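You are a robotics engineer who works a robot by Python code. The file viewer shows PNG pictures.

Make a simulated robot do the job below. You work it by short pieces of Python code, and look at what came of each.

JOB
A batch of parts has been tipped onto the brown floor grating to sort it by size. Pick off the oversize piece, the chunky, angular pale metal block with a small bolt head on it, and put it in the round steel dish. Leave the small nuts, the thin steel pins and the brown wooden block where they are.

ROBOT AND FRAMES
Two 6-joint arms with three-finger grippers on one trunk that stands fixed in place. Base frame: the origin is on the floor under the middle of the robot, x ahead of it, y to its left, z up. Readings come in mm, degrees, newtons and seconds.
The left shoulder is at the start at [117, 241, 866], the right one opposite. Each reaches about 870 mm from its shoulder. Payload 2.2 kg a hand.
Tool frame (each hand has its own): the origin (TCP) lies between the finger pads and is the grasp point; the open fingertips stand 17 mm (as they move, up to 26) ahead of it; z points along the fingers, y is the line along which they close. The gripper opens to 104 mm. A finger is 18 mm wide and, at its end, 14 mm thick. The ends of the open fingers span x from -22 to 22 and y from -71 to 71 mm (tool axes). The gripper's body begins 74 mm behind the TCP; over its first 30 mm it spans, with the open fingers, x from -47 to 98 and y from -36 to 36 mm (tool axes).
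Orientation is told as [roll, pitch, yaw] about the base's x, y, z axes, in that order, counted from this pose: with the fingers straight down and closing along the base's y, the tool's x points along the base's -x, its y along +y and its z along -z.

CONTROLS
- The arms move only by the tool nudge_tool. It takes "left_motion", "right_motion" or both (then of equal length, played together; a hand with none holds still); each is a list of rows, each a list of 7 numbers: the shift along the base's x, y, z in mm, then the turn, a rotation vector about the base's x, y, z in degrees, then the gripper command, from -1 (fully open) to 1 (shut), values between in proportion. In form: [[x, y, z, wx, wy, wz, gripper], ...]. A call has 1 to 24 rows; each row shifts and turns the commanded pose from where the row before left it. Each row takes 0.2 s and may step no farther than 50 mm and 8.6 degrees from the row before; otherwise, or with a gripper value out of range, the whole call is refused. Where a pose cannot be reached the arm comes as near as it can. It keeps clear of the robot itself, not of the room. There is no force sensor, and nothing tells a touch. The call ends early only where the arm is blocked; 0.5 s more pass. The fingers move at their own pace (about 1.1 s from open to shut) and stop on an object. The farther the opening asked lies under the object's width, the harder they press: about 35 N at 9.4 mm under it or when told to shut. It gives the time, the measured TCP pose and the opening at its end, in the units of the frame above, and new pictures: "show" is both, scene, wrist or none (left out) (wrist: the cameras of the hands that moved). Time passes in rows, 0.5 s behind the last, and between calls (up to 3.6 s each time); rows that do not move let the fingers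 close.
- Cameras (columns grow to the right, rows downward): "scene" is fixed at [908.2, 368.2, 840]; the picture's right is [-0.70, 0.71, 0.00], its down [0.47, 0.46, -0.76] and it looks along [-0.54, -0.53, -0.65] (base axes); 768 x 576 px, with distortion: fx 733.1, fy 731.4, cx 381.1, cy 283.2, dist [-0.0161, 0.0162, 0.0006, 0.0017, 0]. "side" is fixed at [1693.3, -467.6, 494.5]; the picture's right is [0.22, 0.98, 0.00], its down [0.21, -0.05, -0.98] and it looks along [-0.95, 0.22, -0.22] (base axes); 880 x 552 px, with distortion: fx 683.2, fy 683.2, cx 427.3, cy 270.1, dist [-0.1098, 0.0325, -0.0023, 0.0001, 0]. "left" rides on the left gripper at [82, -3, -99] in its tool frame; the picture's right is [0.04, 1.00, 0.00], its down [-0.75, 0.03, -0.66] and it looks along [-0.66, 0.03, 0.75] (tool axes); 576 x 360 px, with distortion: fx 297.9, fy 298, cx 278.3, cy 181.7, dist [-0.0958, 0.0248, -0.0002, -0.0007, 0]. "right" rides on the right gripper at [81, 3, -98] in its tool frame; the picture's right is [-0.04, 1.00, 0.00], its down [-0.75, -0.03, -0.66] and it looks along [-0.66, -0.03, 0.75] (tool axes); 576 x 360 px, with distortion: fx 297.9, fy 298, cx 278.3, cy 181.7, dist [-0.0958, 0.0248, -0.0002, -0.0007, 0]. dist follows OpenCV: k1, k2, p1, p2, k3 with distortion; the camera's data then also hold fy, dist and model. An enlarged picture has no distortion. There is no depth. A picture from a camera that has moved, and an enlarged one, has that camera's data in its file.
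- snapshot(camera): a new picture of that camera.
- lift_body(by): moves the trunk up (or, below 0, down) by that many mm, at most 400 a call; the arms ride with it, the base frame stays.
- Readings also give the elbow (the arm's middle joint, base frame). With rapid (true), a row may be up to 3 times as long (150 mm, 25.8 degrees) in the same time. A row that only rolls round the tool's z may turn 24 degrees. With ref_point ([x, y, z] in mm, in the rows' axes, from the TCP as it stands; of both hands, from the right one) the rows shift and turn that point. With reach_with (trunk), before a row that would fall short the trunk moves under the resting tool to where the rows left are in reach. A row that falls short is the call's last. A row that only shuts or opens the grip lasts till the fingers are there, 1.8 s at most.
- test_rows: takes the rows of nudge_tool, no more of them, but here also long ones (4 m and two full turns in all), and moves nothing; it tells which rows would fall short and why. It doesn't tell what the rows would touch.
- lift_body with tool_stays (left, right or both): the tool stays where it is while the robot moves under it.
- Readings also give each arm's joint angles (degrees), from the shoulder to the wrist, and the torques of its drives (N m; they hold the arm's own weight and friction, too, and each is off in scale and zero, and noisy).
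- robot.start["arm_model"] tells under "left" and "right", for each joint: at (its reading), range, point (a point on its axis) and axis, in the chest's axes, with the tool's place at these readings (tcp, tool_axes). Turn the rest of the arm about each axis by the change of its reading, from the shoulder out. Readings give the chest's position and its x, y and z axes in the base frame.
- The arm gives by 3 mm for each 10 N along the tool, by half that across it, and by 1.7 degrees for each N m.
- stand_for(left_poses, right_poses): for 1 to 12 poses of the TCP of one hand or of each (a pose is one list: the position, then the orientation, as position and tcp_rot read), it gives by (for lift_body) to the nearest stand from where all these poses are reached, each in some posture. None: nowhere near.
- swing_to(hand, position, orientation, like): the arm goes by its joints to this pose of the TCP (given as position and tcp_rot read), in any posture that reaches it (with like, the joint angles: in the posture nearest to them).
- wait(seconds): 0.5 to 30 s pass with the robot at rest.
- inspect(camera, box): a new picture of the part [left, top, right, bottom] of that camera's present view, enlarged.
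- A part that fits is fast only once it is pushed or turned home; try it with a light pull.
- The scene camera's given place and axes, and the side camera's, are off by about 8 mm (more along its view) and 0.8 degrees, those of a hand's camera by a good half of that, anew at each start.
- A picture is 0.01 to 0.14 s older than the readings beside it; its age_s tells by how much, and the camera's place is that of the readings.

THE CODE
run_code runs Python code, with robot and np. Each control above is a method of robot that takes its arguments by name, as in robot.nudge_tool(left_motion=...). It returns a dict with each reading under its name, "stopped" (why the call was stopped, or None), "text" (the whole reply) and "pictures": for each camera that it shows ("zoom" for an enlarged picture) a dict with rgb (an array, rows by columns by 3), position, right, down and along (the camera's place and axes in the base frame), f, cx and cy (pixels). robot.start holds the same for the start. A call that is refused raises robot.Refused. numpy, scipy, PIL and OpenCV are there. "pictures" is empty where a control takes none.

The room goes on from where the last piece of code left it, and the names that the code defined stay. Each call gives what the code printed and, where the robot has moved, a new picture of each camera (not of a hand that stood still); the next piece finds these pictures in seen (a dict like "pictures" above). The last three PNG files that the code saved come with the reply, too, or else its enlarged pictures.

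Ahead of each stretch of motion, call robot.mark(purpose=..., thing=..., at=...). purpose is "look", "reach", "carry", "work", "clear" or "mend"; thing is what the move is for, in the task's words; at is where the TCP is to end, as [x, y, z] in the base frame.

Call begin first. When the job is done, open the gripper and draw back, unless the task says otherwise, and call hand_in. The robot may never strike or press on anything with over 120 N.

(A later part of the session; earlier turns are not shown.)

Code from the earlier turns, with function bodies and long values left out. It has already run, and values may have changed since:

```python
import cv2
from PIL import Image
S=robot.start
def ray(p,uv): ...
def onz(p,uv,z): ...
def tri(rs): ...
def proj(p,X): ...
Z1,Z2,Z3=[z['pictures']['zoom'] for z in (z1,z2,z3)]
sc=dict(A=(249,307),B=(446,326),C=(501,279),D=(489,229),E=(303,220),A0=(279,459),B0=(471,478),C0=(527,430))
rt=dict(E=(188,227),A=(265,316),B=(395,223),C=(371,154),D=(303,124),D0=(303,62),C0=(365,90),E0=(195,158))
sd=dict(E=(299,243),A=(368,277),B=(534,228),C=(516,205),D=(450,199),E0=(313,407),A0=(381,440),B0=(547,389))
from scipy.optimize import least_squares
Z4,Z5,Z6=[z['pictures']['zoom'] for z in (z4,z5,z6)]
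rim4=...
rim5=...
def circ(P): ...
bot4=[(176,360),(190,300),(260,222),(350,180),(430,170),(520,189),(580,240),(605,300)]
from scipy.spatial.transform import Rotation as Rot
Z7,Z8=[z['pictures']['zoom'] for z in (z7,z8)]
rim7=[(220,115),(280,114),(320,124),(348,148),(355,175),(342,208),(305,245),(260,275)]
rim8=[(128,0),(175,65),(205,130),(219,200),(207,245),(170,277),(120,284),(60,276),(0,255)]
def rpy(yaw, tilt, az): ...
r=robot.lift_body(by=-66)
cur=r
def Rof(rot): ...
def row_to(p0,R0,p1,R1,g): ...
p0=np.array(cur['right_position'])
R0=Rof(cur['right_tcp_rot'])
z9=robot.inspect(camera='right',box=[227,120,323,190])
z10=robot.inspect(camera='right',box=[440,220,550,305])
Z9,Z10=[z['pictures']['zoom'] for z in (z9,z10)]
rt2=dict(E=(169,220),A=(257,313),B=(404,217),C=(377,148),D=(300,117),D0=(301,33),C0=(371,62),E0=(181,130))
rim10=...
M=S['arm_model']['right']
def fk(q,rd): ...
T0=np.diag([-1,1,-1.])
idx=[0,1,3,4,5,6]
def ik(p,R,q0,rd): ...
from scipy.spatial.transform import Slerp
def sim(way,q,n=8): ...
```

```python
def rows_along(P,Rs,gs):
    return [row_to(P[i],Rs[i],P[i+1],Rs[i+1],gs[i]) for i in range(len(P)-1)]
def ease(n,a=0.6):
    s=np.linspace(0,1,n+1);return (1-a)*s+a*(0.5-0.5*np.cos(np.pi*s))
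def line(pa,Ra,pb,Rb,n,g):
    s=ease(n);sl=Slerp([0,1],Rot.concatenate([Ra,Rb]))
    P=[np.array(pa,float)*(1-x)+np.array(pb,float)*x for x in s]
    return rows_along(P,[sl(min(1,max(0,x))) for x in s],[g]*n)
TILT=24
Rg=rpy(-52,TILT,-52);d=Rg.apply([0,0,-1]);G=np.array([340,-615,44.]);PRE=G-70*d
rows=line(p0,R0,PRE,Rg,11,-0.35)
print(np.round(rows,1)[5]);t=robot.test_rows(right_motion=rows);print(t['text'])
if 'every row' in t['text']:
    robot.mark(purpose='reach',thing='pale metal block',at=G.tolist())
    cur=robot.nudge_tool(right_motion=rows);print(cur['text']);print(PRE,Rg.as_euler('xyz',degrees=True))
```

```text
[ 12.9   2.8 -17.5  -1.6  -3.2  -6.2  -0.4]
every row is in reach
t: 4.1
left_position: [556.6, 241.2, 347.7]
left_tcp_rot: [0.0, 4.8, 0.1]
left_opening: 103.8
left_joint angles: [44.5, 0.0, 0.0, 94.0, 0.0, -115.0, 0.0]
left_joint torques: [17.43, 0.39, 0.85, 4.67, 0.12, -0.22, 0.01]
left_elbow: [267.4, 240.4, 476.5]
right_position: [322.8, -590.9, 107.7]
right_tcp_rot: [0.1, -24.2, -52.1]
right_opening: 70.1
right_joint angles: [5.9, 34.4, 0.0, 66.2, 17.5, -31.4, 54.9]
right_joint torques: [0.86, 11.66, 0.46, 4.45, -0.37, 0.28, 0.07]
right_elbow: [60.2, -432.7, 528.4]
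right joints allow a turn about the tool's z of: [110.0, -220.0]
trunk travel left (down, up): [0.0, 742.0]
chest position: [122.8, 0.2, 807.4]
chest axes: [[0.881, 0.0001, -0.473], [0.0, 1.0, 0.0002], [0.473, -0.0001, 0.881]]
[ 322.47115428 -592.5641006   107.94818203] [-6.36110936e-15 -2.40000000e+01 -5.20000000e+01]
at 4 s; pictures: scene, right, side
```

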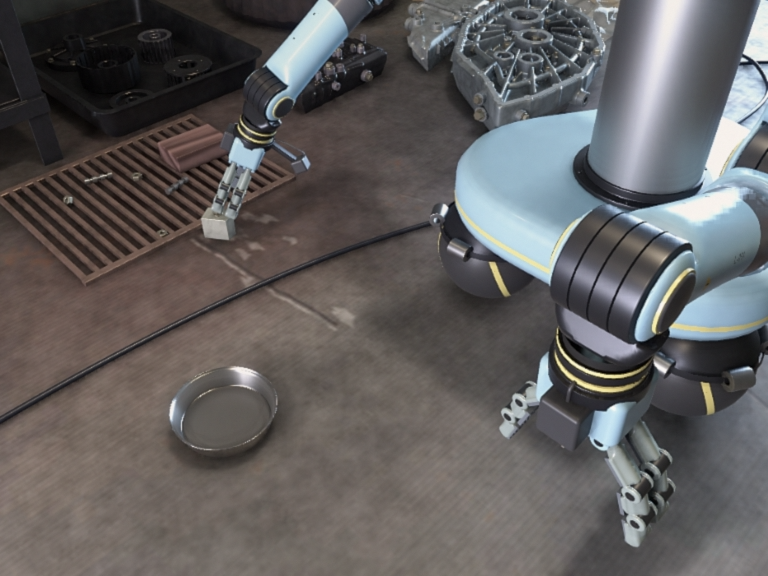

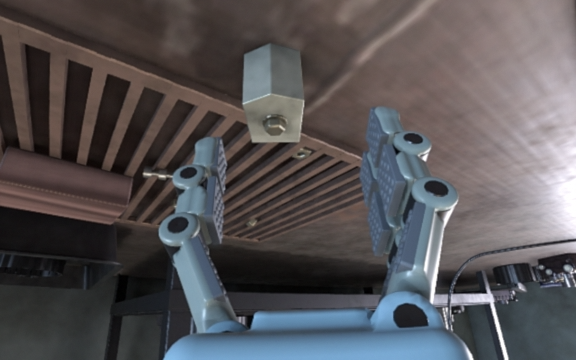

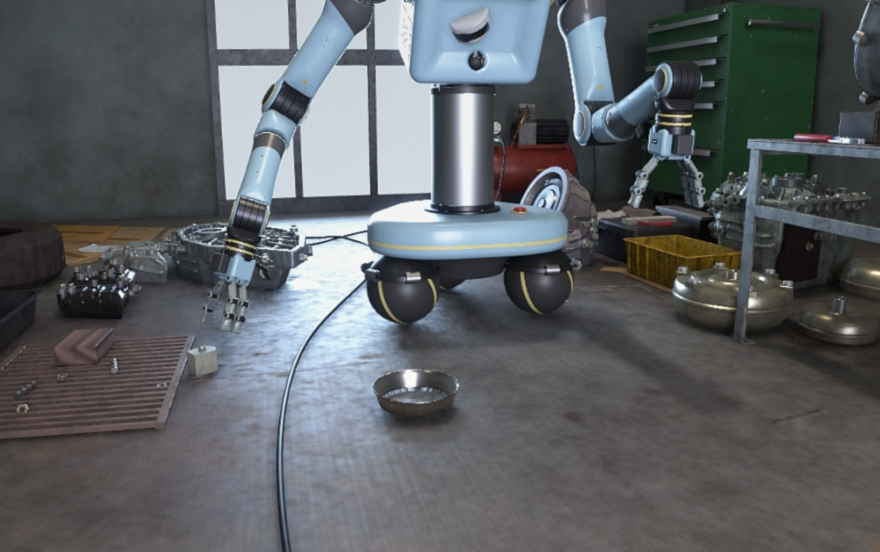

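```python
z11=robot.inspect(camera='right',box=[185,35,365,155])
z12=robot.inspect(camera='side',box=[150,280,290,390])
z13=robot.inspect(camera='scene',box=[160,150,290,250])
Z11,Z12,Z13=[z['pictures']['zoom'] for z in (z11,z12,z13)]
```

```text
at 4 s; pictures: 120_zoom.png, 121_zoom.png, 122_zoom.png
```

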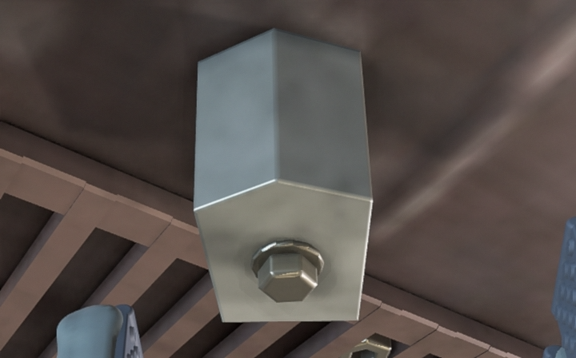

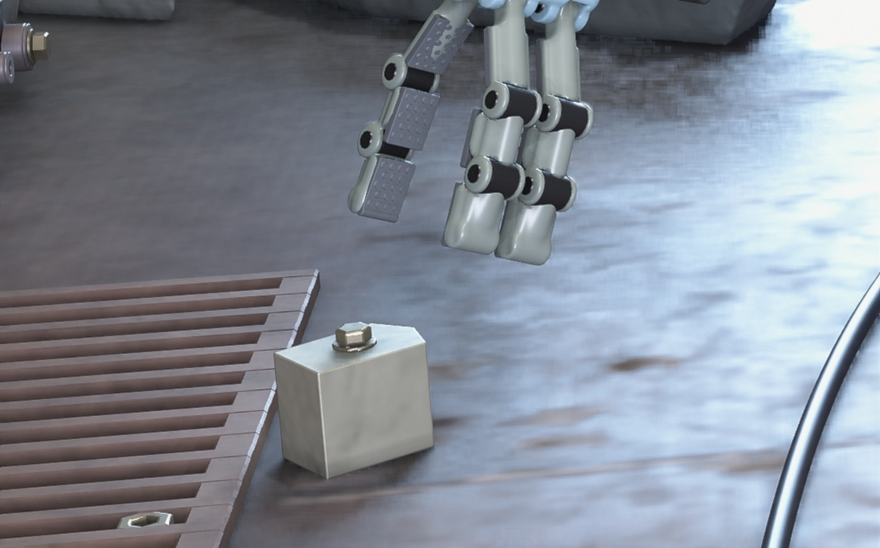

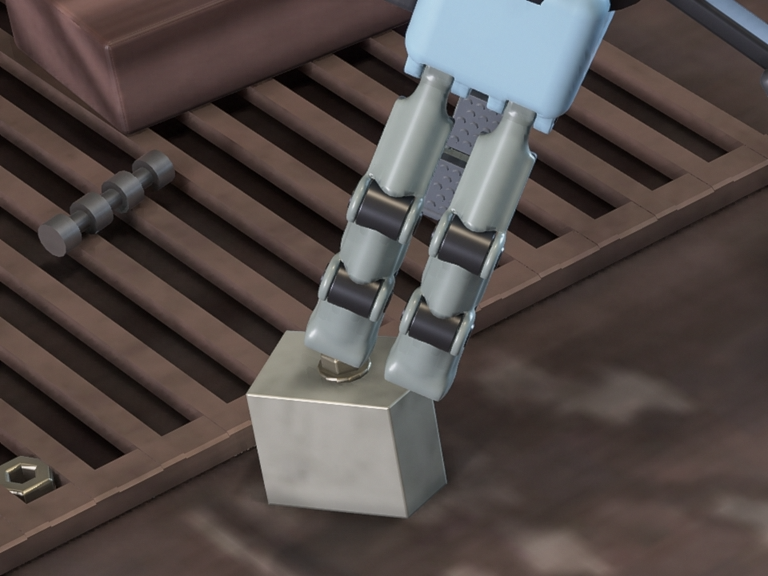

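```python
rt3=dict(D=(194,210),C=(275,180),B=(372,201),A=(358,320),E=(222,321),D0=(198,62),C0=(274,28),B0=(361,52))
for k in rt3: print(k,onz(Z11,rt3[k],0 if '0' in k else 48).round(1))
names='ABCDE'
def pert(p,e,base=False):
    R=np.array([p['right'],p['down'],p['along']],float)
    q=dict(p);q['position']=np.array(p['position'])+R.T@e[:3]
    R2=Rot.from_rotvec(np.radians(e[3:6])).as_matrix()@R
    q['right'],q['down'],q['along']=R2;return q
def res(x,verbose=False):
    cor=x[:10].reshape(5,2);h=x[10];dc=x[11:15];E=x[15:].reshape(-1,6)
    eR,eL,eS,eD,n1,n2,n3=E
    out=[]
    def pts(p,dct,s):
        for k,uv in dct.items():
            X=np.r_[cor[names.index(k[0])],0 if '0' in k else h]
            out.extend((proj(p,X)[0]-uv)/s)
    def rim(p,uvs,s):
        P=np.array([onz(p,u,dc[3]) for u in uvs]);out.extend((np.linalg.norm(P[:,:2]-dc[:2],axis=1)-dc[2])/s)
    pts(pert(Z2,eR+n1),rt,1.5);pts(pert(Z9,eR+n2),rt2,1.5);pts(pert(Z11,eR+n3),rt3,1.5)
    pts(pert(Z1,eS),sc,2);pts(pert(Z3,eD),sd,2)
    rim(pert(Z4,eS),rim4,.7);rim(pert(Z5,eD),rim5,1.2);rim(pert(Z7,eR+n1),rim7,1);rim(pert(Z10,eR+n2),rim10,1);rim(pert(Z8,eL),rim8,1)
    for e,a,b in ((eR,3,.35),(eL,3,.4),(eS,6,.6),(eD,6,.6),(n1,.7,.2),(n2,.7,.2),(n3,.7,.2)):
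        out.extend(e[:3]/a);out.extend(e[3:]/b)
    return np.array(out)
x0=np.r_[np.array([onz(Z9,rt2[k],48)[:2] for k in names]).ravel(),48,603,-246,74.5,40,np.zeros(42)]
s=least_squares(res,x0);x=s.x
cov=np.linalg.inv(s.jac.T@s.jac)
print(s.cost,len(s.fun));print(x[:10].reshape(5,2).round(1),x[10].round(1),x[11:15].round(1),np.sqrt(np.diag(cov))[:15].round(1));print(x[15:].reshape(-1,6).round(2))
cor=x[:10].reshape(5,2)
u=np.array([np.cos(np.radians(-52)),np.sin(np.radians(-52))]);n=np.array([-u[1],u[0]])
print('u',((cor-G[:2])@u).round(1),'n',((cor-G[:2])@n).round(1))
# where the pads appear, in tool axes
pc=np.array(cur['right_position']);Rc=Rof(cur['right_tcp_rot']).as_matrix()@T0
Zp=pert(Z11,x[15:21]+x[-6:])
for nm,X in (('L',[9,-35,22]),('L',[-9,-35,22]),('R',[22,35,22])):
    print(nm,proj(Z11,pc+Rc@X).round(0),proj(Zp,pc+Rc@X).round(0))
```

```text
D [ 323.2 -623.7   48. ]
C [ 331.7 -606.9   48. ]
B [ 351.4 -600.8   48. ]
A [ 377.5 -636.9   48. ]
E [ 349.8 -656.4   48. ]
D0 [ 325.5 -629.     0. ]
C0 [ 334.7 -611.1    0. ]
B0 [ 354.9 -604.9    0. ]
29.39574614355611 177
[[ 374.1 -641.1]
 [ 346.3 -602.6]
 [ 325.8 -608.8]
 [ 316.4 -626.8]
 [ 344.4 -661.2]] 44.4 [ 605.4 -250.1   74.4   40.2] [1.4 1.3 1.3 1.3 1.3 1.3 1.3 1.3 1.4 1.3 0.3 1.9 1.8 0.2 0.9]
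[[-6.02 -0.61 -9.13  0.08  0.23 -0.34]
 [-1.97 -0.29 -0.42 -0.2   0.2  -0.  ]
 [ 0.32  2.86 -6.52  0.33  0.52  0.23]
 [-2.73 -4.95  7.37  0.23  0.18 -0.43]
 [-0.49 -0.15 -0.32 -0.01  0.04 -0.05]
 [-0.08  0.5   0.3   0.19  0.11 -0.06]
 [ 0.23 -0.38 -0.48 -0.15 -0.08  0.  ]]
u [ 41.5  -5.9 -13.6  -5.2  39.1] n [ 10.8  12.6  -7.4 -25.8 -25. ]
L [[ 70. 288.]] [[120. 306.]]
L [[ 92. 378.]] [[138. 389.]]
R [[520. 197.]] [[541. 219.]]
at 4 s; pictures: none, as the robot has not moved
```

```python
p1=np.array(cur['right_position']);R1=Rof(cur['right_tcp_rot'])
for tilt in (24,27):
  for uu,z in ((5,43),(7,42),(7,40),(10,40)):
    Gx=np.r_[G[:2]+uu*u-7*n,z];Rx=rpy(-52,tilt,-52)
    q,e=ik(Gx,Rx,cur['right_joint angles'],cur)
    print(tilt,uu,z,Gx.round(1),q[idx].round(0),round(e,1),robot.test_rows(right_motion=[row_to(p1,R1,Gx,Rx,-0.35)])['text'][:110])
  for xx,z in ((575,44),(580,44),(585,44),(575,42)):
    Gx=np.array([xx,-249,z]);Rx=rpy(0,tilt,0)
    q,e=ik(Gx,Rx,[0+44,0,0,38,0,-32,0],cur)
    print(tilt,Gx.round(1),q[idx].round(0),round(e,1),robot.test_rows(right_motion=[row_to(p1,R1,Gx,Rx,-0.35)])['text'][:110])
```

```text
24 5 43 [ 337.6 -623.2   43. ] [ 31.  29.  22.  46. -14.  11.] 0.0 every row is in reach
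24 7 42 [ 338.8 -624.8   42. ] [ 33.  29.  18.  52. -12.   4.] 0.0 every row is in reach
24 7 40 [ 338.8 -624.8   40. ] [ 37.  29.  11.  67. -11. -14.] 0.3 every row is in reach
24 10 40 [ 340.6 -627.2   40. ] [ 37.  29.  11.  66. -11. -13.] 1.8 every row is in reach
24 [ 575 -249   44] [ 50.   1.  21.   2. -19.  -2.] 0.0 every row is in reach
24 [ 580 -249   44] [ 55.   1.  11.   3. -14.  -3.] 0.0 every row is in reach
24 [ 585 -249   44] [ 56.   1.  11.   3. -14.  -3.] 2.7 right hand would fall short: row 1 (row 1: the arm is stretched; short by 5.0 mm and 1.0 degrees; no clear pos
24 [ 575 -249   42] [ 52.   1.  17.   3. -17.  -2.] 0.0 every row is in reach
27 5 43 [ 337.6 -623.2   43. ] [ 29.  28.  24.  38. -10.  19.] 0.0 every row is in reach
27 7 42 [ 338.8 -624.8   42. ] [31. 28. 20. 45. -9. 11.] 0.0 every row is in reach
27 7 40 [ 338.8 -624.8   40. ] [33. 28. 16. 57. -8. -2.] 0.0 every row is in reach
27 10 40 [ 340.6 -627.2   40. ] [ 36.  28.  11.  74.  -7. -21.] 0.8 every row is in reach
27 [ 575 -249   44] [ 48.   1.  23.   3. -16.  -2.] 0.0 every row is in reach
27 [ 580 -249   44] [ 51.   1.  18.   3. -13.  -3.] 0.0 every row is in reach
27 [ 585 -249   44] [ 55.   1.  11.   4. -10.  -4.] 1.4 every row is in reach
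27 [ 575 -249   42] [ 50.   1.  20.   3. -14.  -3.] 0.0 every row is in reach
at 4 s; pictures: scene, side
```

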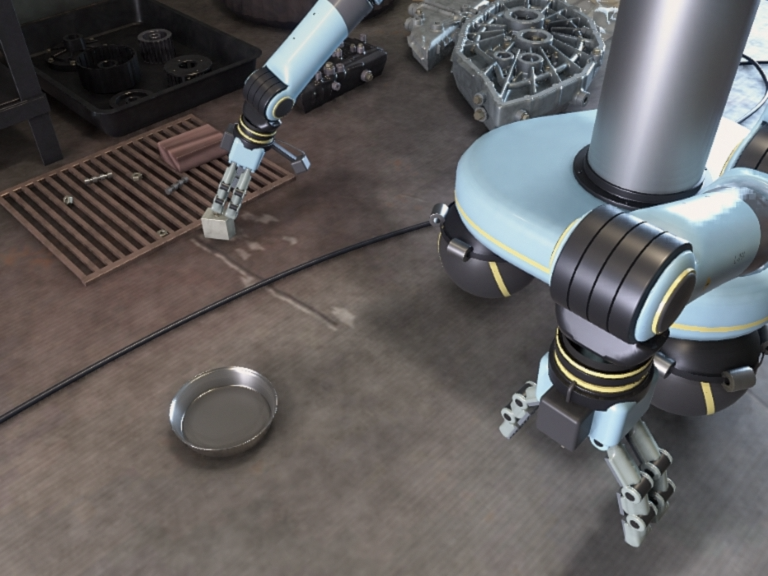

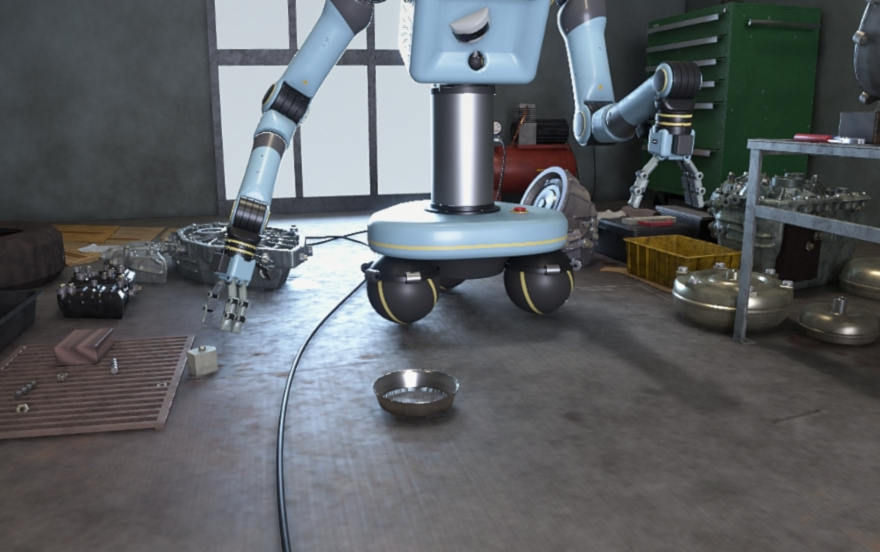

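```python
Rg=rpy(-52,25,-52);G2=np.r_[G[:2]+6.5*u-7*n,42.5]
rows=line(p1,R1,G2,Rg,6,-0.35)+[[0,0,0,0,0,0,-0.35]]
t=robot.test_rows(right_motion=rows);print(t['text'])
if 'every row' in t['text']:
    robot.mark(purpose='reach',thing='pale metal block',at=G2.round(1).tolist())
    cur=robot.nudge_tool(right_motion=rows+[[0,0,0,0,0,0,1]]);print(cur['text']);print(G2)
    z14=robot.inspect(camera='side',box=[150,300,290,390])
    z15=robot.inspect(camera='scene',box=[160,165,290,255])
```

```text
every row is in reach
t: 7.1
left_position: [556.6, 241.4, 347.6]
left_tcp_rot: [0.0, 4.8, 0.1]
left_opening: 103.8
left_joint angles: [44.5, 0.0, 0.0, 93.9, 0.0, -115.0, 0.0]
left_joint torques: [17.04, -0.13, 0.64, 5.63, 0.11, -0.16, 0.0]
left_elbow: [267.4, 240.4, 476.5]
right_position: [339.9, -625.9, 43.3]
right_tcp_rot: [-0.3, -24.7, -51.8]
right_opening: 38.6
right_joint angles: [31.3, 28.9, 0.0, 20.8, 45.7, -12.4, 10.3]
right_joint torques: [4.56, 12.92, 0.13, 2.67, -0.17, 0.67, 0.07]
right_elbow: [186.6, -403.1, 501.3]
right joints allow a turn about the tool's z of: [160.0, -180.0]
trunk travel left (down, up): [0.0, 742.0]
chest position: [122.8, 0.2, 807.4]
chest axes: [[0.8811, 0.0001, -0.473], [0.0, 1.0, 0.0001], [0.473, -0.0001, 0.8811]]
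[ 338.48572431 -624.43170023   42.5       ]
at 7 s; pictures: scene, right, side, 142_zoom.png, 143_zoom.png
```

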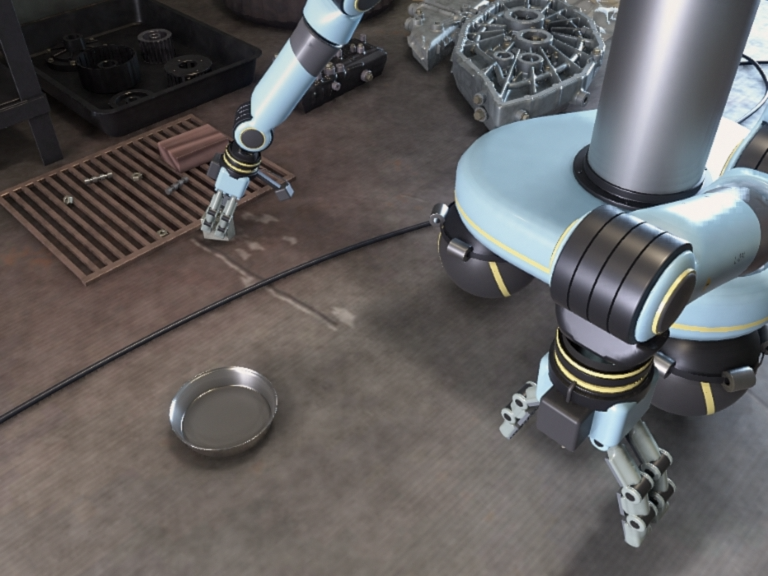

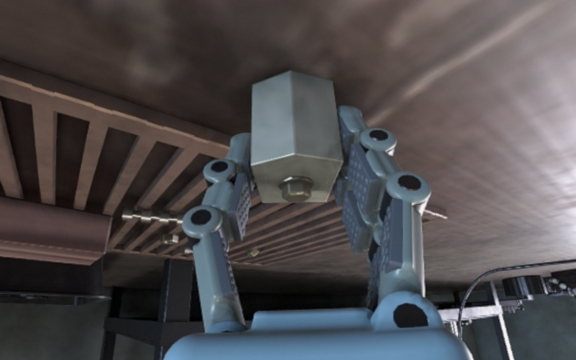

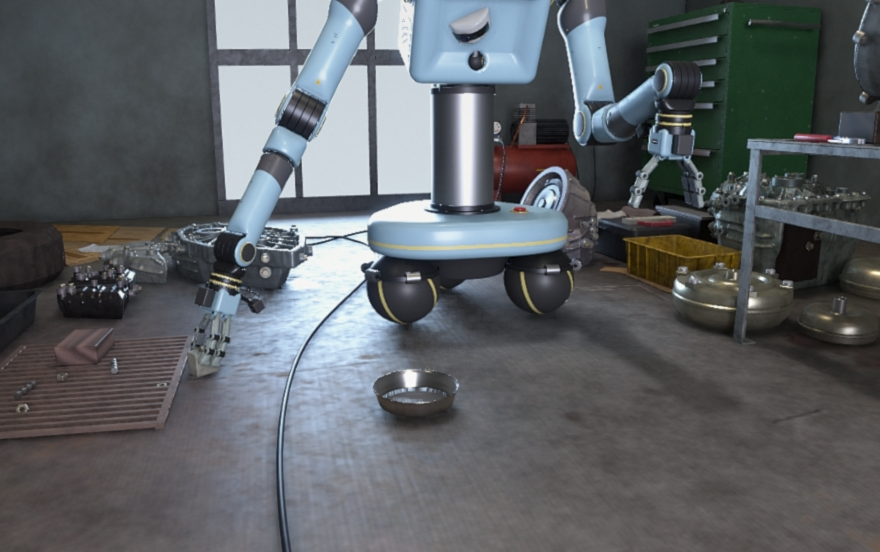

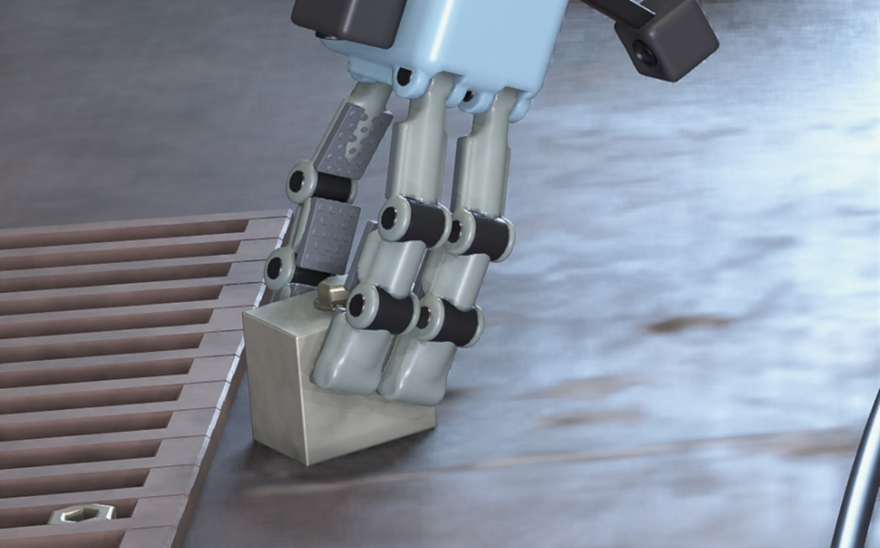

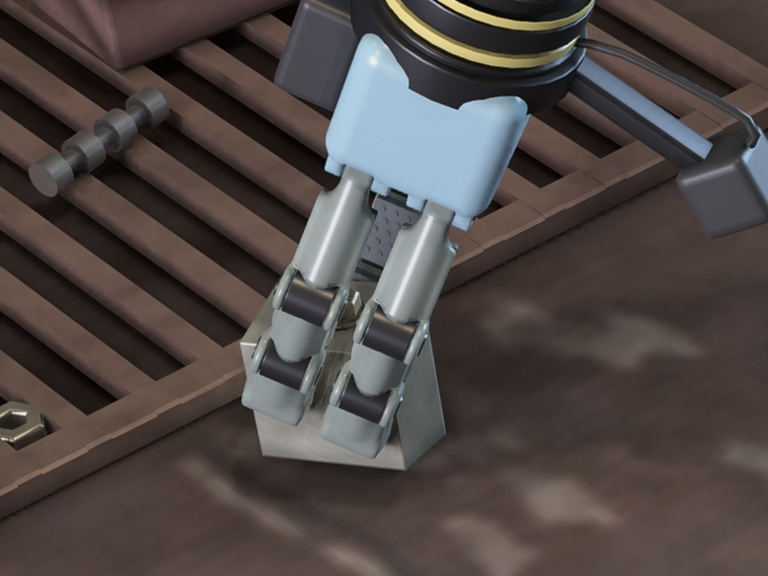

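```python
p2=np.array(cur['right_position']);R2=Rof(cur['right_tcp_rot'])
Rd=Rot.from_euler('z',52,degrees=True)*R2
H=np.array([576,-250,100.])
ctrl=np.array([p2,p2+[-8,12,110],[420,-500,150],[570,-260,170],H])
from scipy.special import comb
def bez(c,s): 
    m=len(c)-1;return sum(comb(m,i)*s**i*(1-s)**(m-i)*c[i] for i in range(m+1))
ss=np.linspace(0,1,400);B=np.array([bez(ctrl,s) for s in ss]);L=np.r_[0,np.cumsum(np.linalg.norm(np.diff(B,axis=0),axis=1))]
N=20;e=ease(N,0.75)*L[-1]
P=np.array([[np.interp(a,L,B[:,k]) for k in range(3)] for a in e])
w=np.clip((e-40)/(L[-1]-80),0,1)
Rs=[Rot.from_euler('z',52*a,degrees=True)*R2 for a in w]
rows=rows_along(P,Rs,[1]*N);print(P.round(0));print(np.abs(rows).max(0))
t=robot.test_rows(right_motion=rows);print(t['text'])
if 'every row' in t['text']:
    robot.mark(purpose='carry',thing='pale metal block to the round steel dish',at=[578,-250,45])
    cur=robot.nudge_tool(right_motion=rows);print(cur['text'])
    z16=robot.inspect(camera='side',box=[335,310,495,430])
    z17=robot.inspect(camera='scene',box=[130,310,330,470])
```

```text
[[ 340. -626.   43.]
 [ 339. -625.   52.]
 [ 340. -622.   65.]
 [ 342. -615.   81.]
 [ 349. -603.   98.]
 [ 359. -585.  113.]
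 [ 373. -563.  125.]
 [ 390. -537.  133.]
 [ 408. -509.  140.]
 [ 427. -480.  144.]
 [ 447. -450.  147.]
 [ 467. -420.  148.]
 [ 486. -390.  148.]
 [ 505. -362.  147.]
 [ 522. -336.  144.]
 [ 537. -311.  140.]
 [ 551. -290.  134.]
 [ 562. -273.  127.]
 [ 570. -260.  118.]
 [ 574. -252.  108.]
 [ 576. -250.  100.]]
[1.97236562e+01 3.00961872e+01 1.69763806e+01 3.18130338e-15
 6.36260675e-15 4.39540921e+00 1.00000000e+00]
every row is in reach
t: 11.6
left_position: [556.7, 241.3, 347.5]
left_tcp_rot: [0.0, 4.8, 0.1]
left_opening: 103.8
left_joint angles: [44.5, 0.0, 0.0, 94.0, 0.0, -115.0, 0.0]
left_joint torques: [17.85, -0.06, 0.65, 4.79, 0.08, -0.14, 0.01]
left_elbow: [267.4, 240.4, 476.5]
right_position: [573.6, -249.9, 100.0]
right_tcp_rot: [-0.3, -24.8, 0.2]
right_opening: 38.6
right_joint angles: [35.6, 0.7, 0.0, 56.1, 0.7, -38.6, -0.5]
right_joint torques: [10.64, 0.7, 0.45, 8.83, 0.08, 0.62, 0.02]
right_elbow: [216.9, -245.7, 463.4]
right joints allow a turn about the tool's z of: [170.0, -170.0]
trunk travel left (down, up): [0.0, 742.0]
chest position: [122.9, 0.3, 807.3]
chest axes: [[0.881, 0.0, -0.4732], [0.0, 1.0, 0.0001], [0.4732, -0.0001, 0.881]]
at 12 s; pictures: scene, right, side, 147_zoom.png, 148_zoom.png
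```

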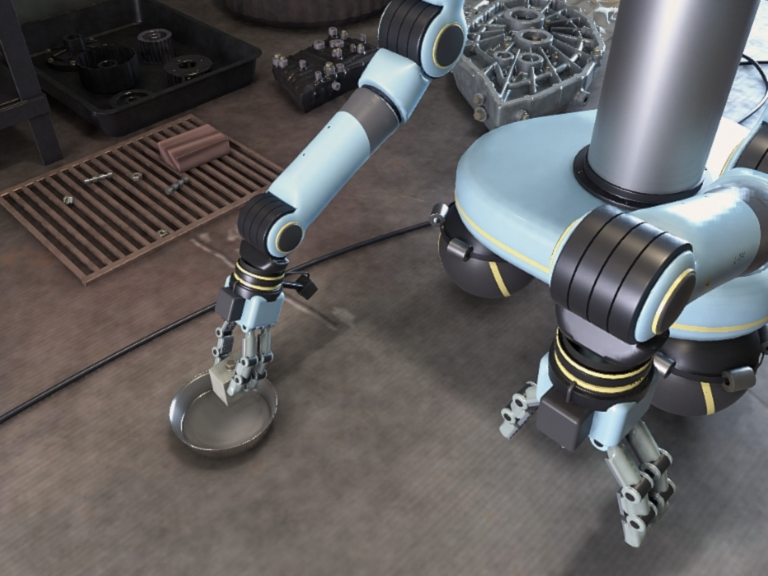

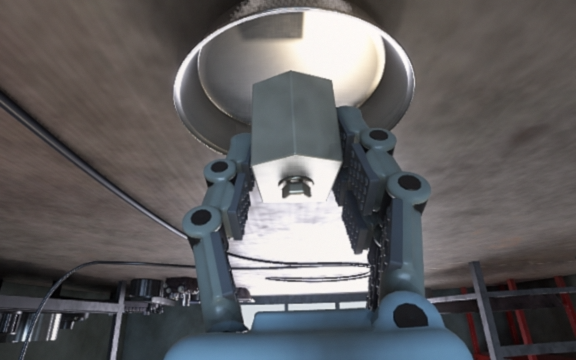

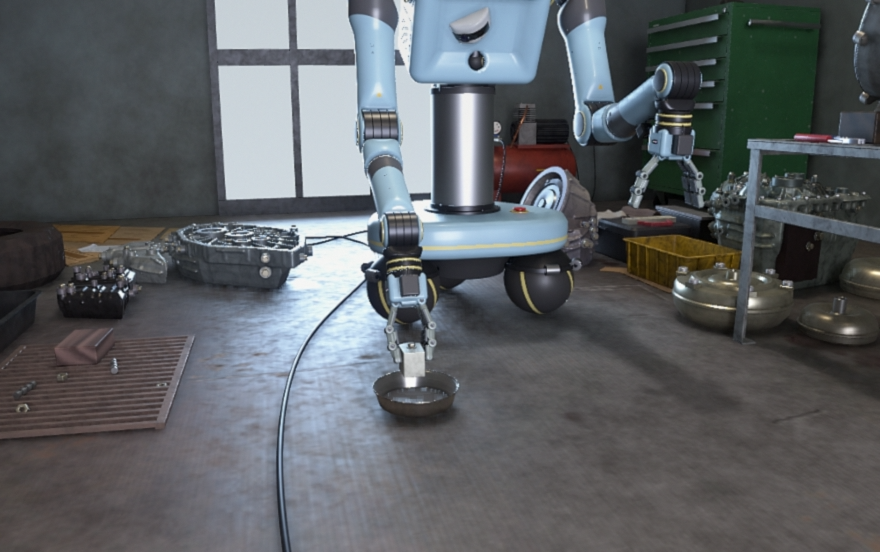

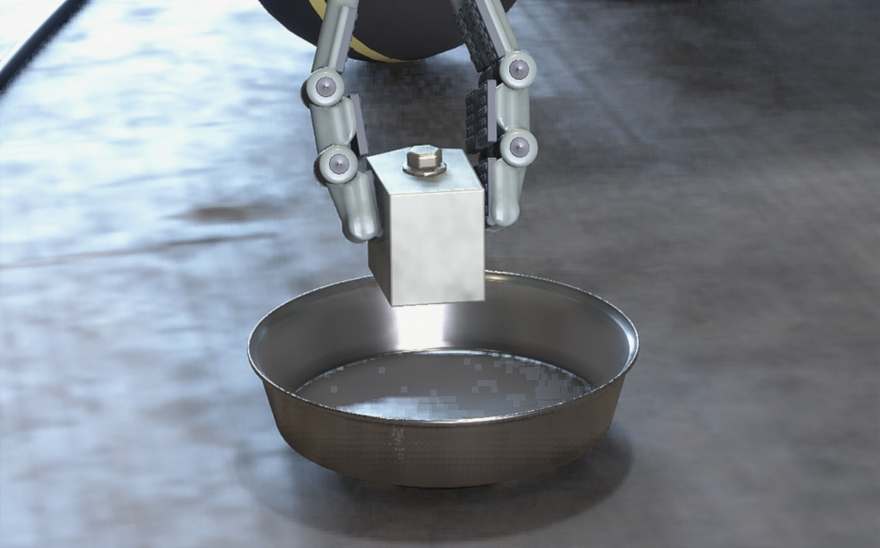

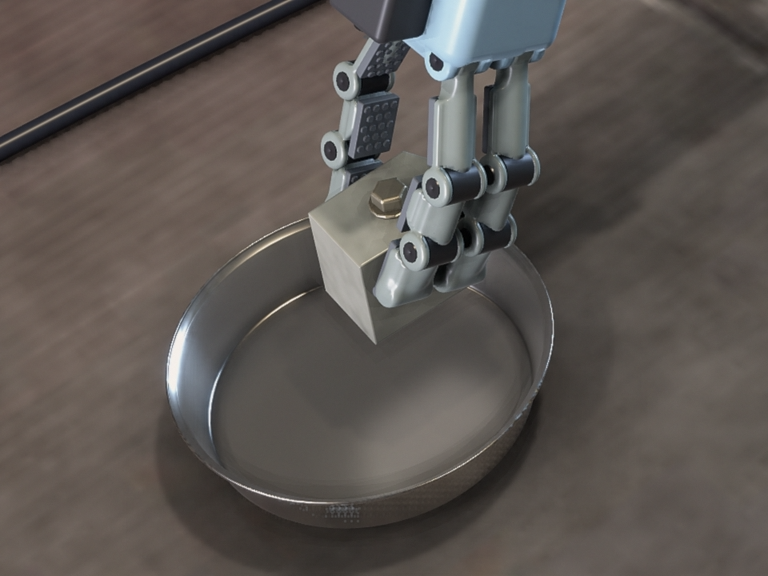

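```python
z18=robot.inspect(camera='right',box=[165,0,425,162]);Z18=z18['pictures']['zoom']
E=x[15:].reshape(-1,6)
bot5=[(205,318),(260,285),(340,262),(430,252),(520,260),(600,280),(650,306)]
bot10=[(355,108),(352,135),(335,165),(300,195),(250,219),(200,233),(150,235),(124,232)]
bot8=[(0,175),(40,205),(90,228),(140,236),(185,232),(208,219)]
for nm,Z,e,b in (('scene',Z4,E[2],bot4),('side',Z5,E[3],bot5),('right',Z10,E[0]+E[5],bot10),('left',Z8,E[1],bot8)):
    Zp=pert(Z,e)
    f=lambda v:np.linalg.norm(np.array([onz(Zp,uv,v[0]) for uv in b])[:,:2]-x[11:13],axis=1)-v[1]
    s2=least_squares(f,[4,63]);print(nm,s2.x.round(1),np.abs(s2.fun).max().round(1))
Zp=pert(Z5,E[3])
ob=[(185,380),(215,410),(275,437),(355,454),(430,458),(510,452),(600,428),(660,395),(678,368)]
f=lambda v:np.linalg.norm(np.array([onz(Zp,uv,v[0]) for uv in ob])[:,:2]-x[11:13],axis=1)-v[1]
s2=least_squares(f,[4,63]);print('outer',s2.x.round(1),s2.fun.round(1))
```

```text
scene [11.  63.2] 0.6
side [10.4 62.5] 0.9
right [12.1 62.4] 0.9
left [12.  62.9] 1.1
outer [10.5 64.4] [-0.4 -0.5 -0.6 -0.2  0.1  0.5  0.1  0.8  0.3]
at 12 s; pictures: 150_zoom.png
```

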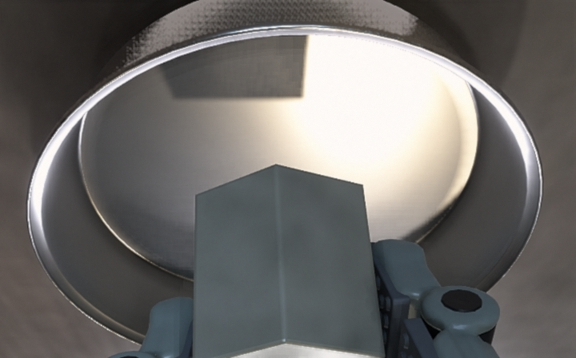

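```python
z19=robot.inspect(camera='side',box=[365,375,470,430]);Z19=z19['pictures']['zoom']
def enh(a,lo,hi): return np.clip((a.astype(float)-lo)/(hi-lo)*255,0,255).astype(np.uint8)
Image.fromarray(enh(Z19['rgb'],15,120)).save('a.png')
Image.fromarray(enh(Z4['rgb'],50,130)).save('b.png')
Image.fromarray(cv2.resize(enh(Z18['rgb'],20,200),None,fx=1.6,fy=1.6)).save('c.png')
Zp=pert(Z18,E[0])
rim18=[(28,215),(45,150),(100,85),(180,42),(290,25),(400,42),(480,85),(530,145),(542,200),(525,260),(495,297),(60,290),(125,340)]
P=np.array([onz(Zp,uv,40.2) for uv in rim18]);print(circ(P))
b18=[(80,135),(82,180),(110,230),(150,260),(190,279),(475,100),(479,150),(460,200),(425,238)]
for h in (8,11,14): print(h,circ(np.array([onz(Zp,uv,h) for uv in b18])))
```

```text
(array([ 611.6, -244.6]), np.float64(76.1), np.float64(1.05))
8 (array([ 611.9, -245.1]), np.float64(64.6), np.float64(0.35))
11 (array([ 608.7, -245.2]), np.float64(63.3), np.float64(0.34))
14 (array([ 605.6, -245.3]), np.float64(62.1), np.float64(0.33))
at 12 s; pictures: a.png, b.png, c.png
```

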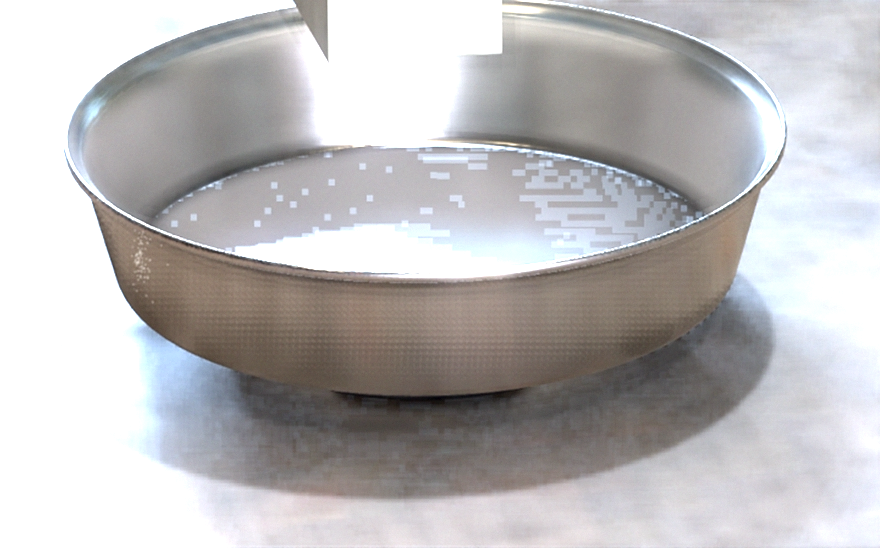

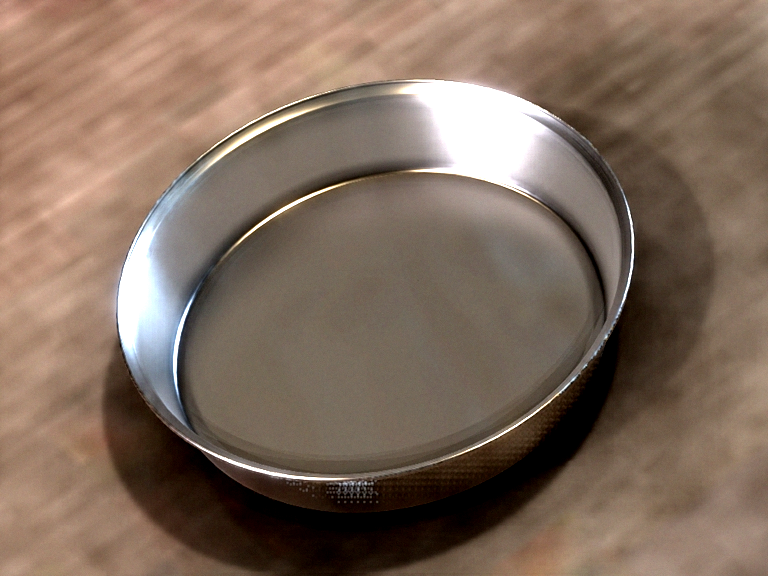

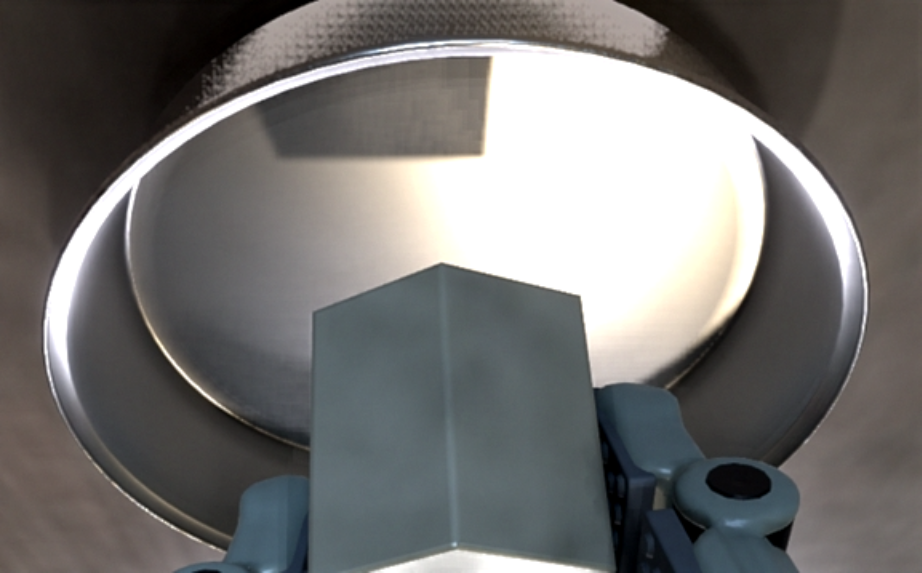

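```python
p3=np.array(cur['right_position']);R3=Rof(cur['right_tcp_rot'])
D=np.array([590,-246,53.])
s_=np.array([0,.13,.36,.60,.78,.90,.965,1]);w_=np.clip(s_*1.35,0,1)
P=np.array([np.r_[p3[:2]+(D[:2]-p3[:2])*a,p3[2]+(D[2]-p3[2])*b] for a,b in zip(w_,s_)])
rows=rows_along(P,[R3]*len(P),[1]*len(P));print(np.round(rows,1))
t=robot.test_rows(right_motion=rows);print(t['text'])
if 'every row' in t['text']:
    robot.mark(purpose='carry',thing='pale metal block into the round steel dish',at=D.tolist())
    cur=robot.nudge_tool(right_motion=rows);print(cur['text'])
    z20=robot.inspect(camera='scene',box=[150,345,300,465])
    z21=robot.inspect(camera='right',box=[165,0,425,162])
```

```text
[[  2.9   0.7  -6.1   0.    0.    0.    1. ]
 [  5.1   1.2 -10.8   0.    0.    0.    1. ]
 [  5.3   1.3 -11.3   0.    0.    0.    1. ]
 [  3.1   0.7  -8.5   0.    0.    0.    1. ]
 [  0.    0.   -5.6   0.    0.    0.    1. ]
 [  0.    0.   -3.1   0.    0.    0.    1. ]
 [  0.    0.   -1.6   0.    0.    0.    1. ]]
every row is in reach
t: 13.3
left_position: [556.3, 241.5, 347.8]
left_tcp_rot: [0.0, 4.7, 0.1]
left_opening: 103.8
left_joint angles: [44.5, 0.0, 0.0, 93.9, 0.0, -114.9, 0.0]
left_joint torques: [17.03, 0.84, 0.91, 5.13, 0.19, -0.09, 0.01]
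left_elbow: [267.4, 240.4, 476.5]
right_position: [592.4, -246.2, 58.4]
right_tcp_rot: [-0.1, -24.7, 0.0]
right_opening: 38.6
right_joint angles: [50.0, 0.4, 0.0, 24.1, 0.7, -21.2, -0.7]
right_joint torques: [9.72, -0.84, 0.28, 4.3, -0.09, 0.35, 0.03]
right_elbow: [292.7, -243.5, 490.4]
right joints allow a turn about the tool's z of: [170.0, -170.0]
trunk travel left (down, up): [0.0, 742.0]
chest position: [122.1, -0.7, 808.3]
chest axes: [[0.8818, -0.0004, -0.4717], [0.0002, 1.0, -0.0005], [0.4717, 0.0003, 0.8818]]
at 13 s; pictures: scene, right, side, 154_zoom.png, 155_zoom.png
```

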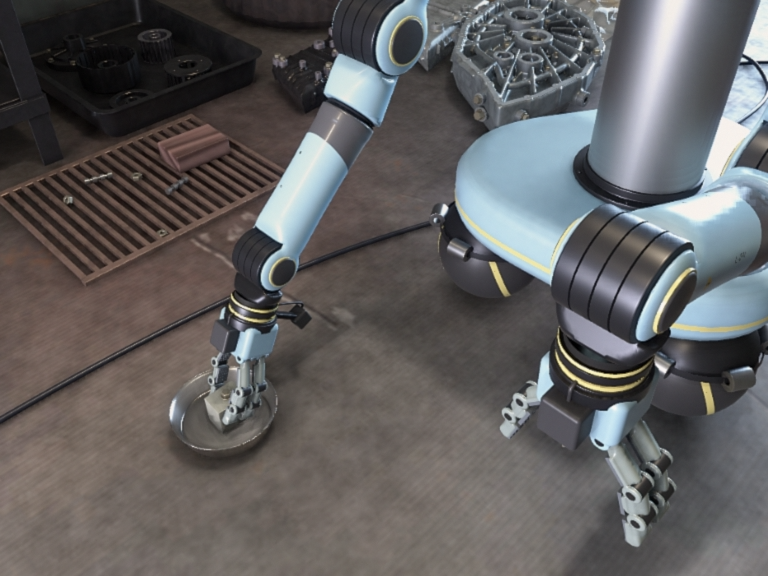

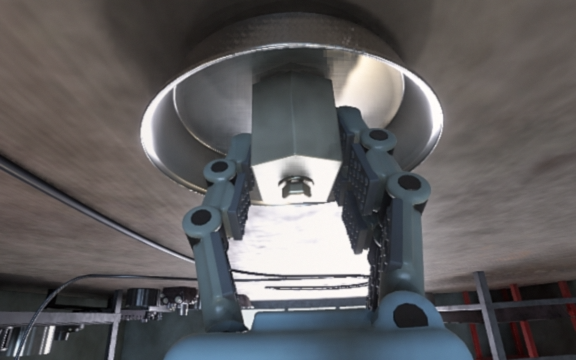

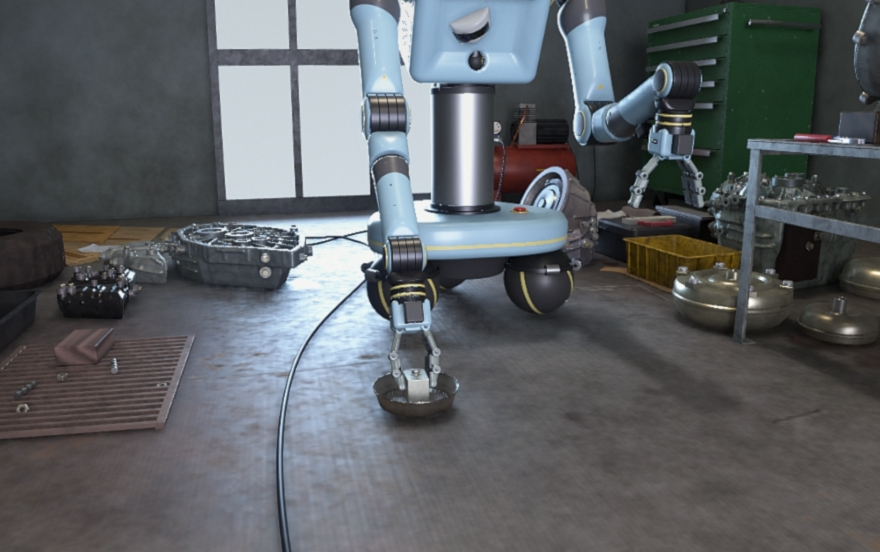

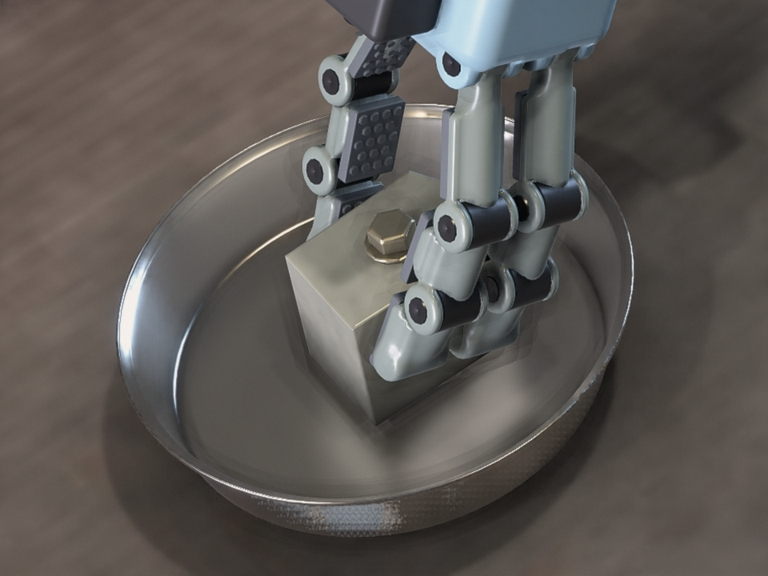

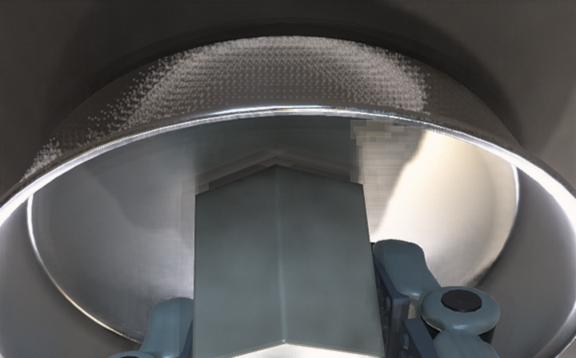

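```python
g=-0.12
rows=[[0,0,3,0,0,0,g],[0,0,0,0,0,0,g],[-3,0,8,0,0,0,g],[-7,0,17,0,0,0,g],[-10,0,25,0,0,0,g],[-12,0,30,0,0,0,g],[-12,0,30,0,0,0,-1],[-10,0,25,0,0,0,-1],[-7,0,17,0,0,0,-1],[-3,0,8,0,0,0,-1]]
t=robot.test_rows(right_motion=rows);print(t['text'])
end=D+np.array(rows)[:,:3].sum(0)
robot.mark(purpose='clear',thing='pale metal block in the dish',at=end.tolist())
cur=robot.nudge_tool(right_motion=rows);print(cur['text'])
z22=robot.inspect(camera='scene',box=[150,350,300,470])
z23=robot.inspect(camera='side',box=[355,350,480,430])
z24=robot.inspect(camera='scene',box=[0,100,320,300])
```

```text
every row is in reach
t: 15.7
left_position: [556.6, 241.4, 347.6]
left_tcp_rot: [0.0, 4.8, 0.1]
left_opening: 103.8
left_joint angles: [44.5, 0.0, 0.0, 93.9, 0.0, -115.0, 0.0]
left_joint torques: [17.36, -0.48, 0.83, 5.45, 0.09, -0.22, 0.01]
left_elbow: [267.4, 240.4, 476.5]
right_position: [526.7, -244.7, 216.4]
right_tcp_rot: [-0.2, -24.6, 0.0]
right_opening: 103.5
right_joint angles: [20.2, 0.5, 0.0, 95.4, 0.2, -62.7, 0.1]
right_joint torques: [6.97, 0.69, 0.58, 8.66, 0.08, 0.55, 0.08]
right_elbow: [120.9, -241.6, 454.1]
right joints allow a turn about the tool's z of: [170.0, -170.0]
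trunk travel left (down, up): [0.0, 742.0]
chest position: [123.0, -0.3, 807.8]
chest axes: [[0.881, 0.0, -0.4731], [0.0, 1.0, 0.0], [0.4731, 0.0, 0.881]]
at 16 s; pictures: scene, right, side, 159_zoom.png, 160_zoom.png, 161_zoom.png
```

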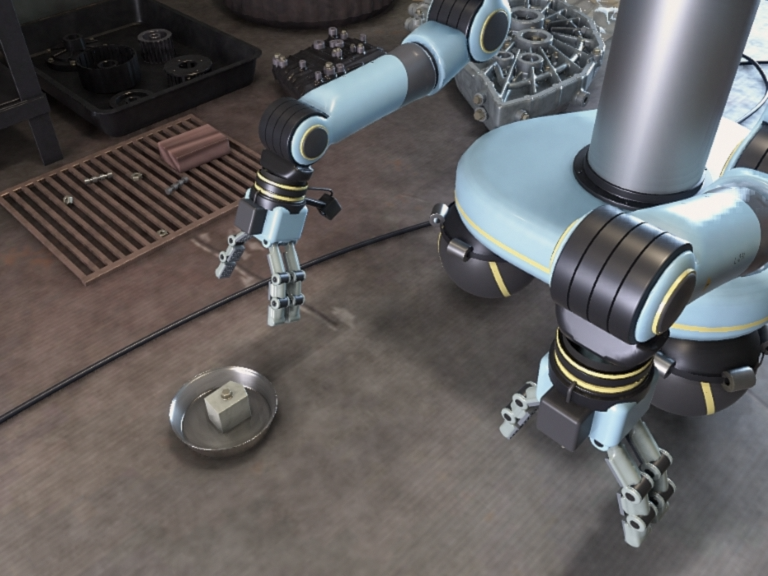

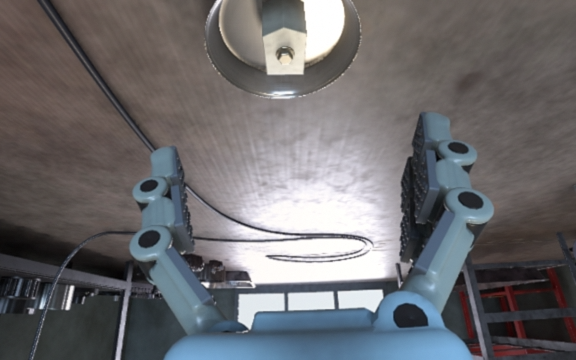

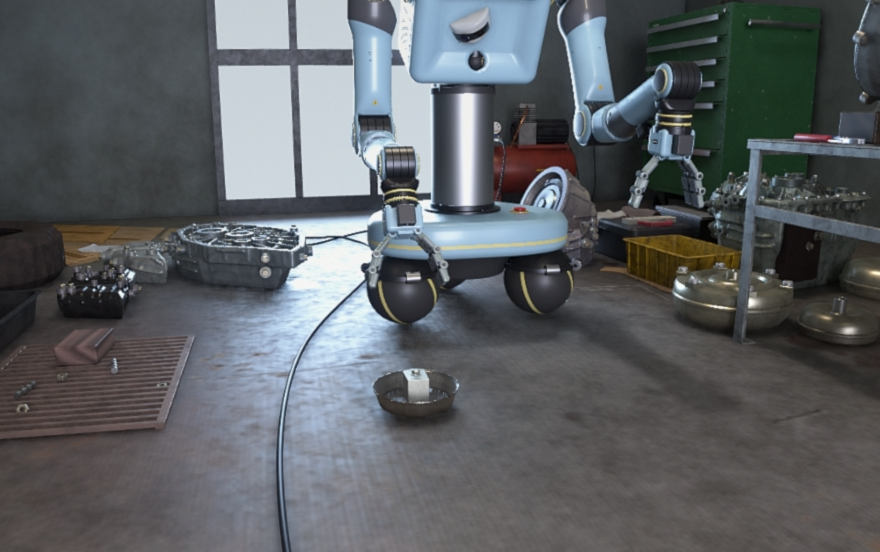

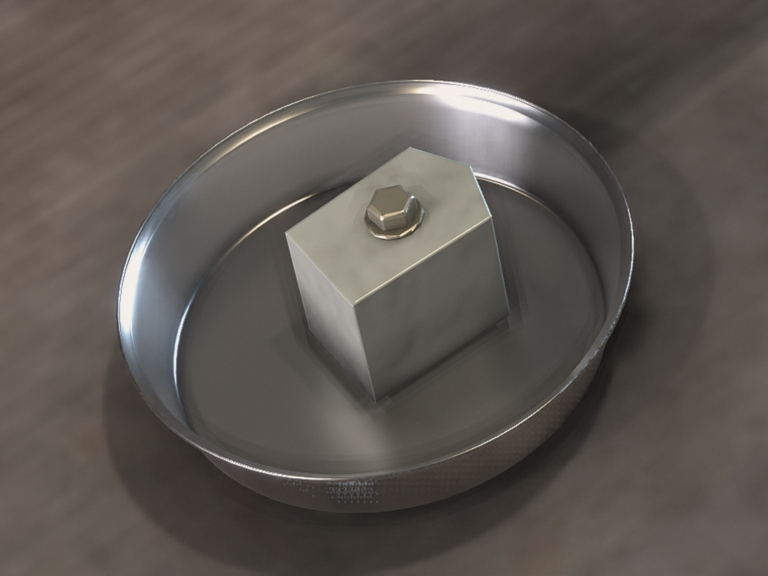

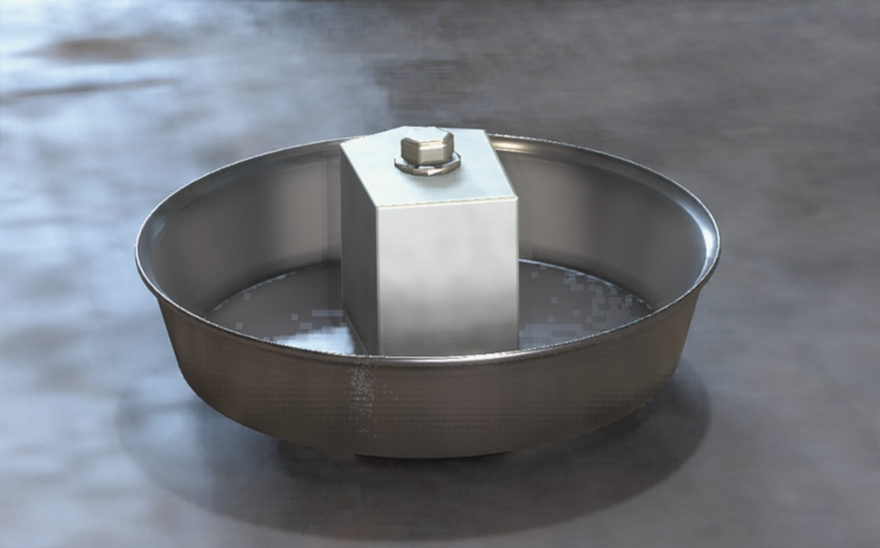

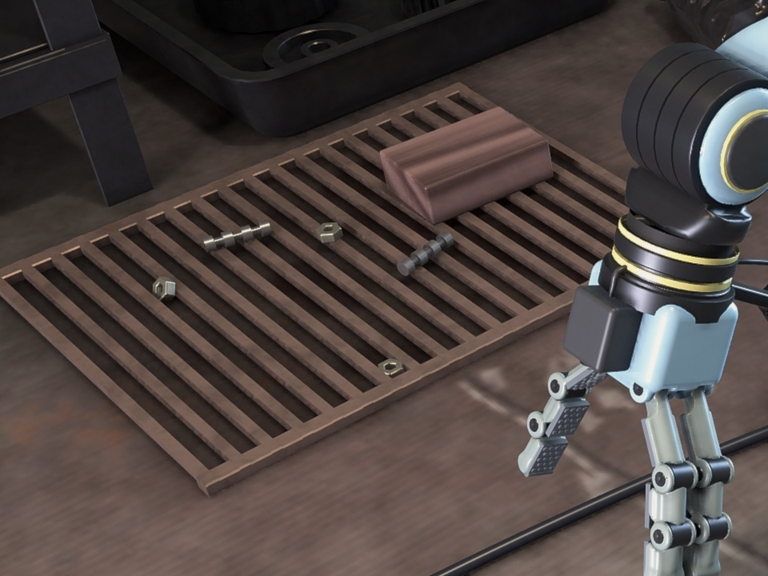

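Request:
hand_in()

```text
Handed in.
```

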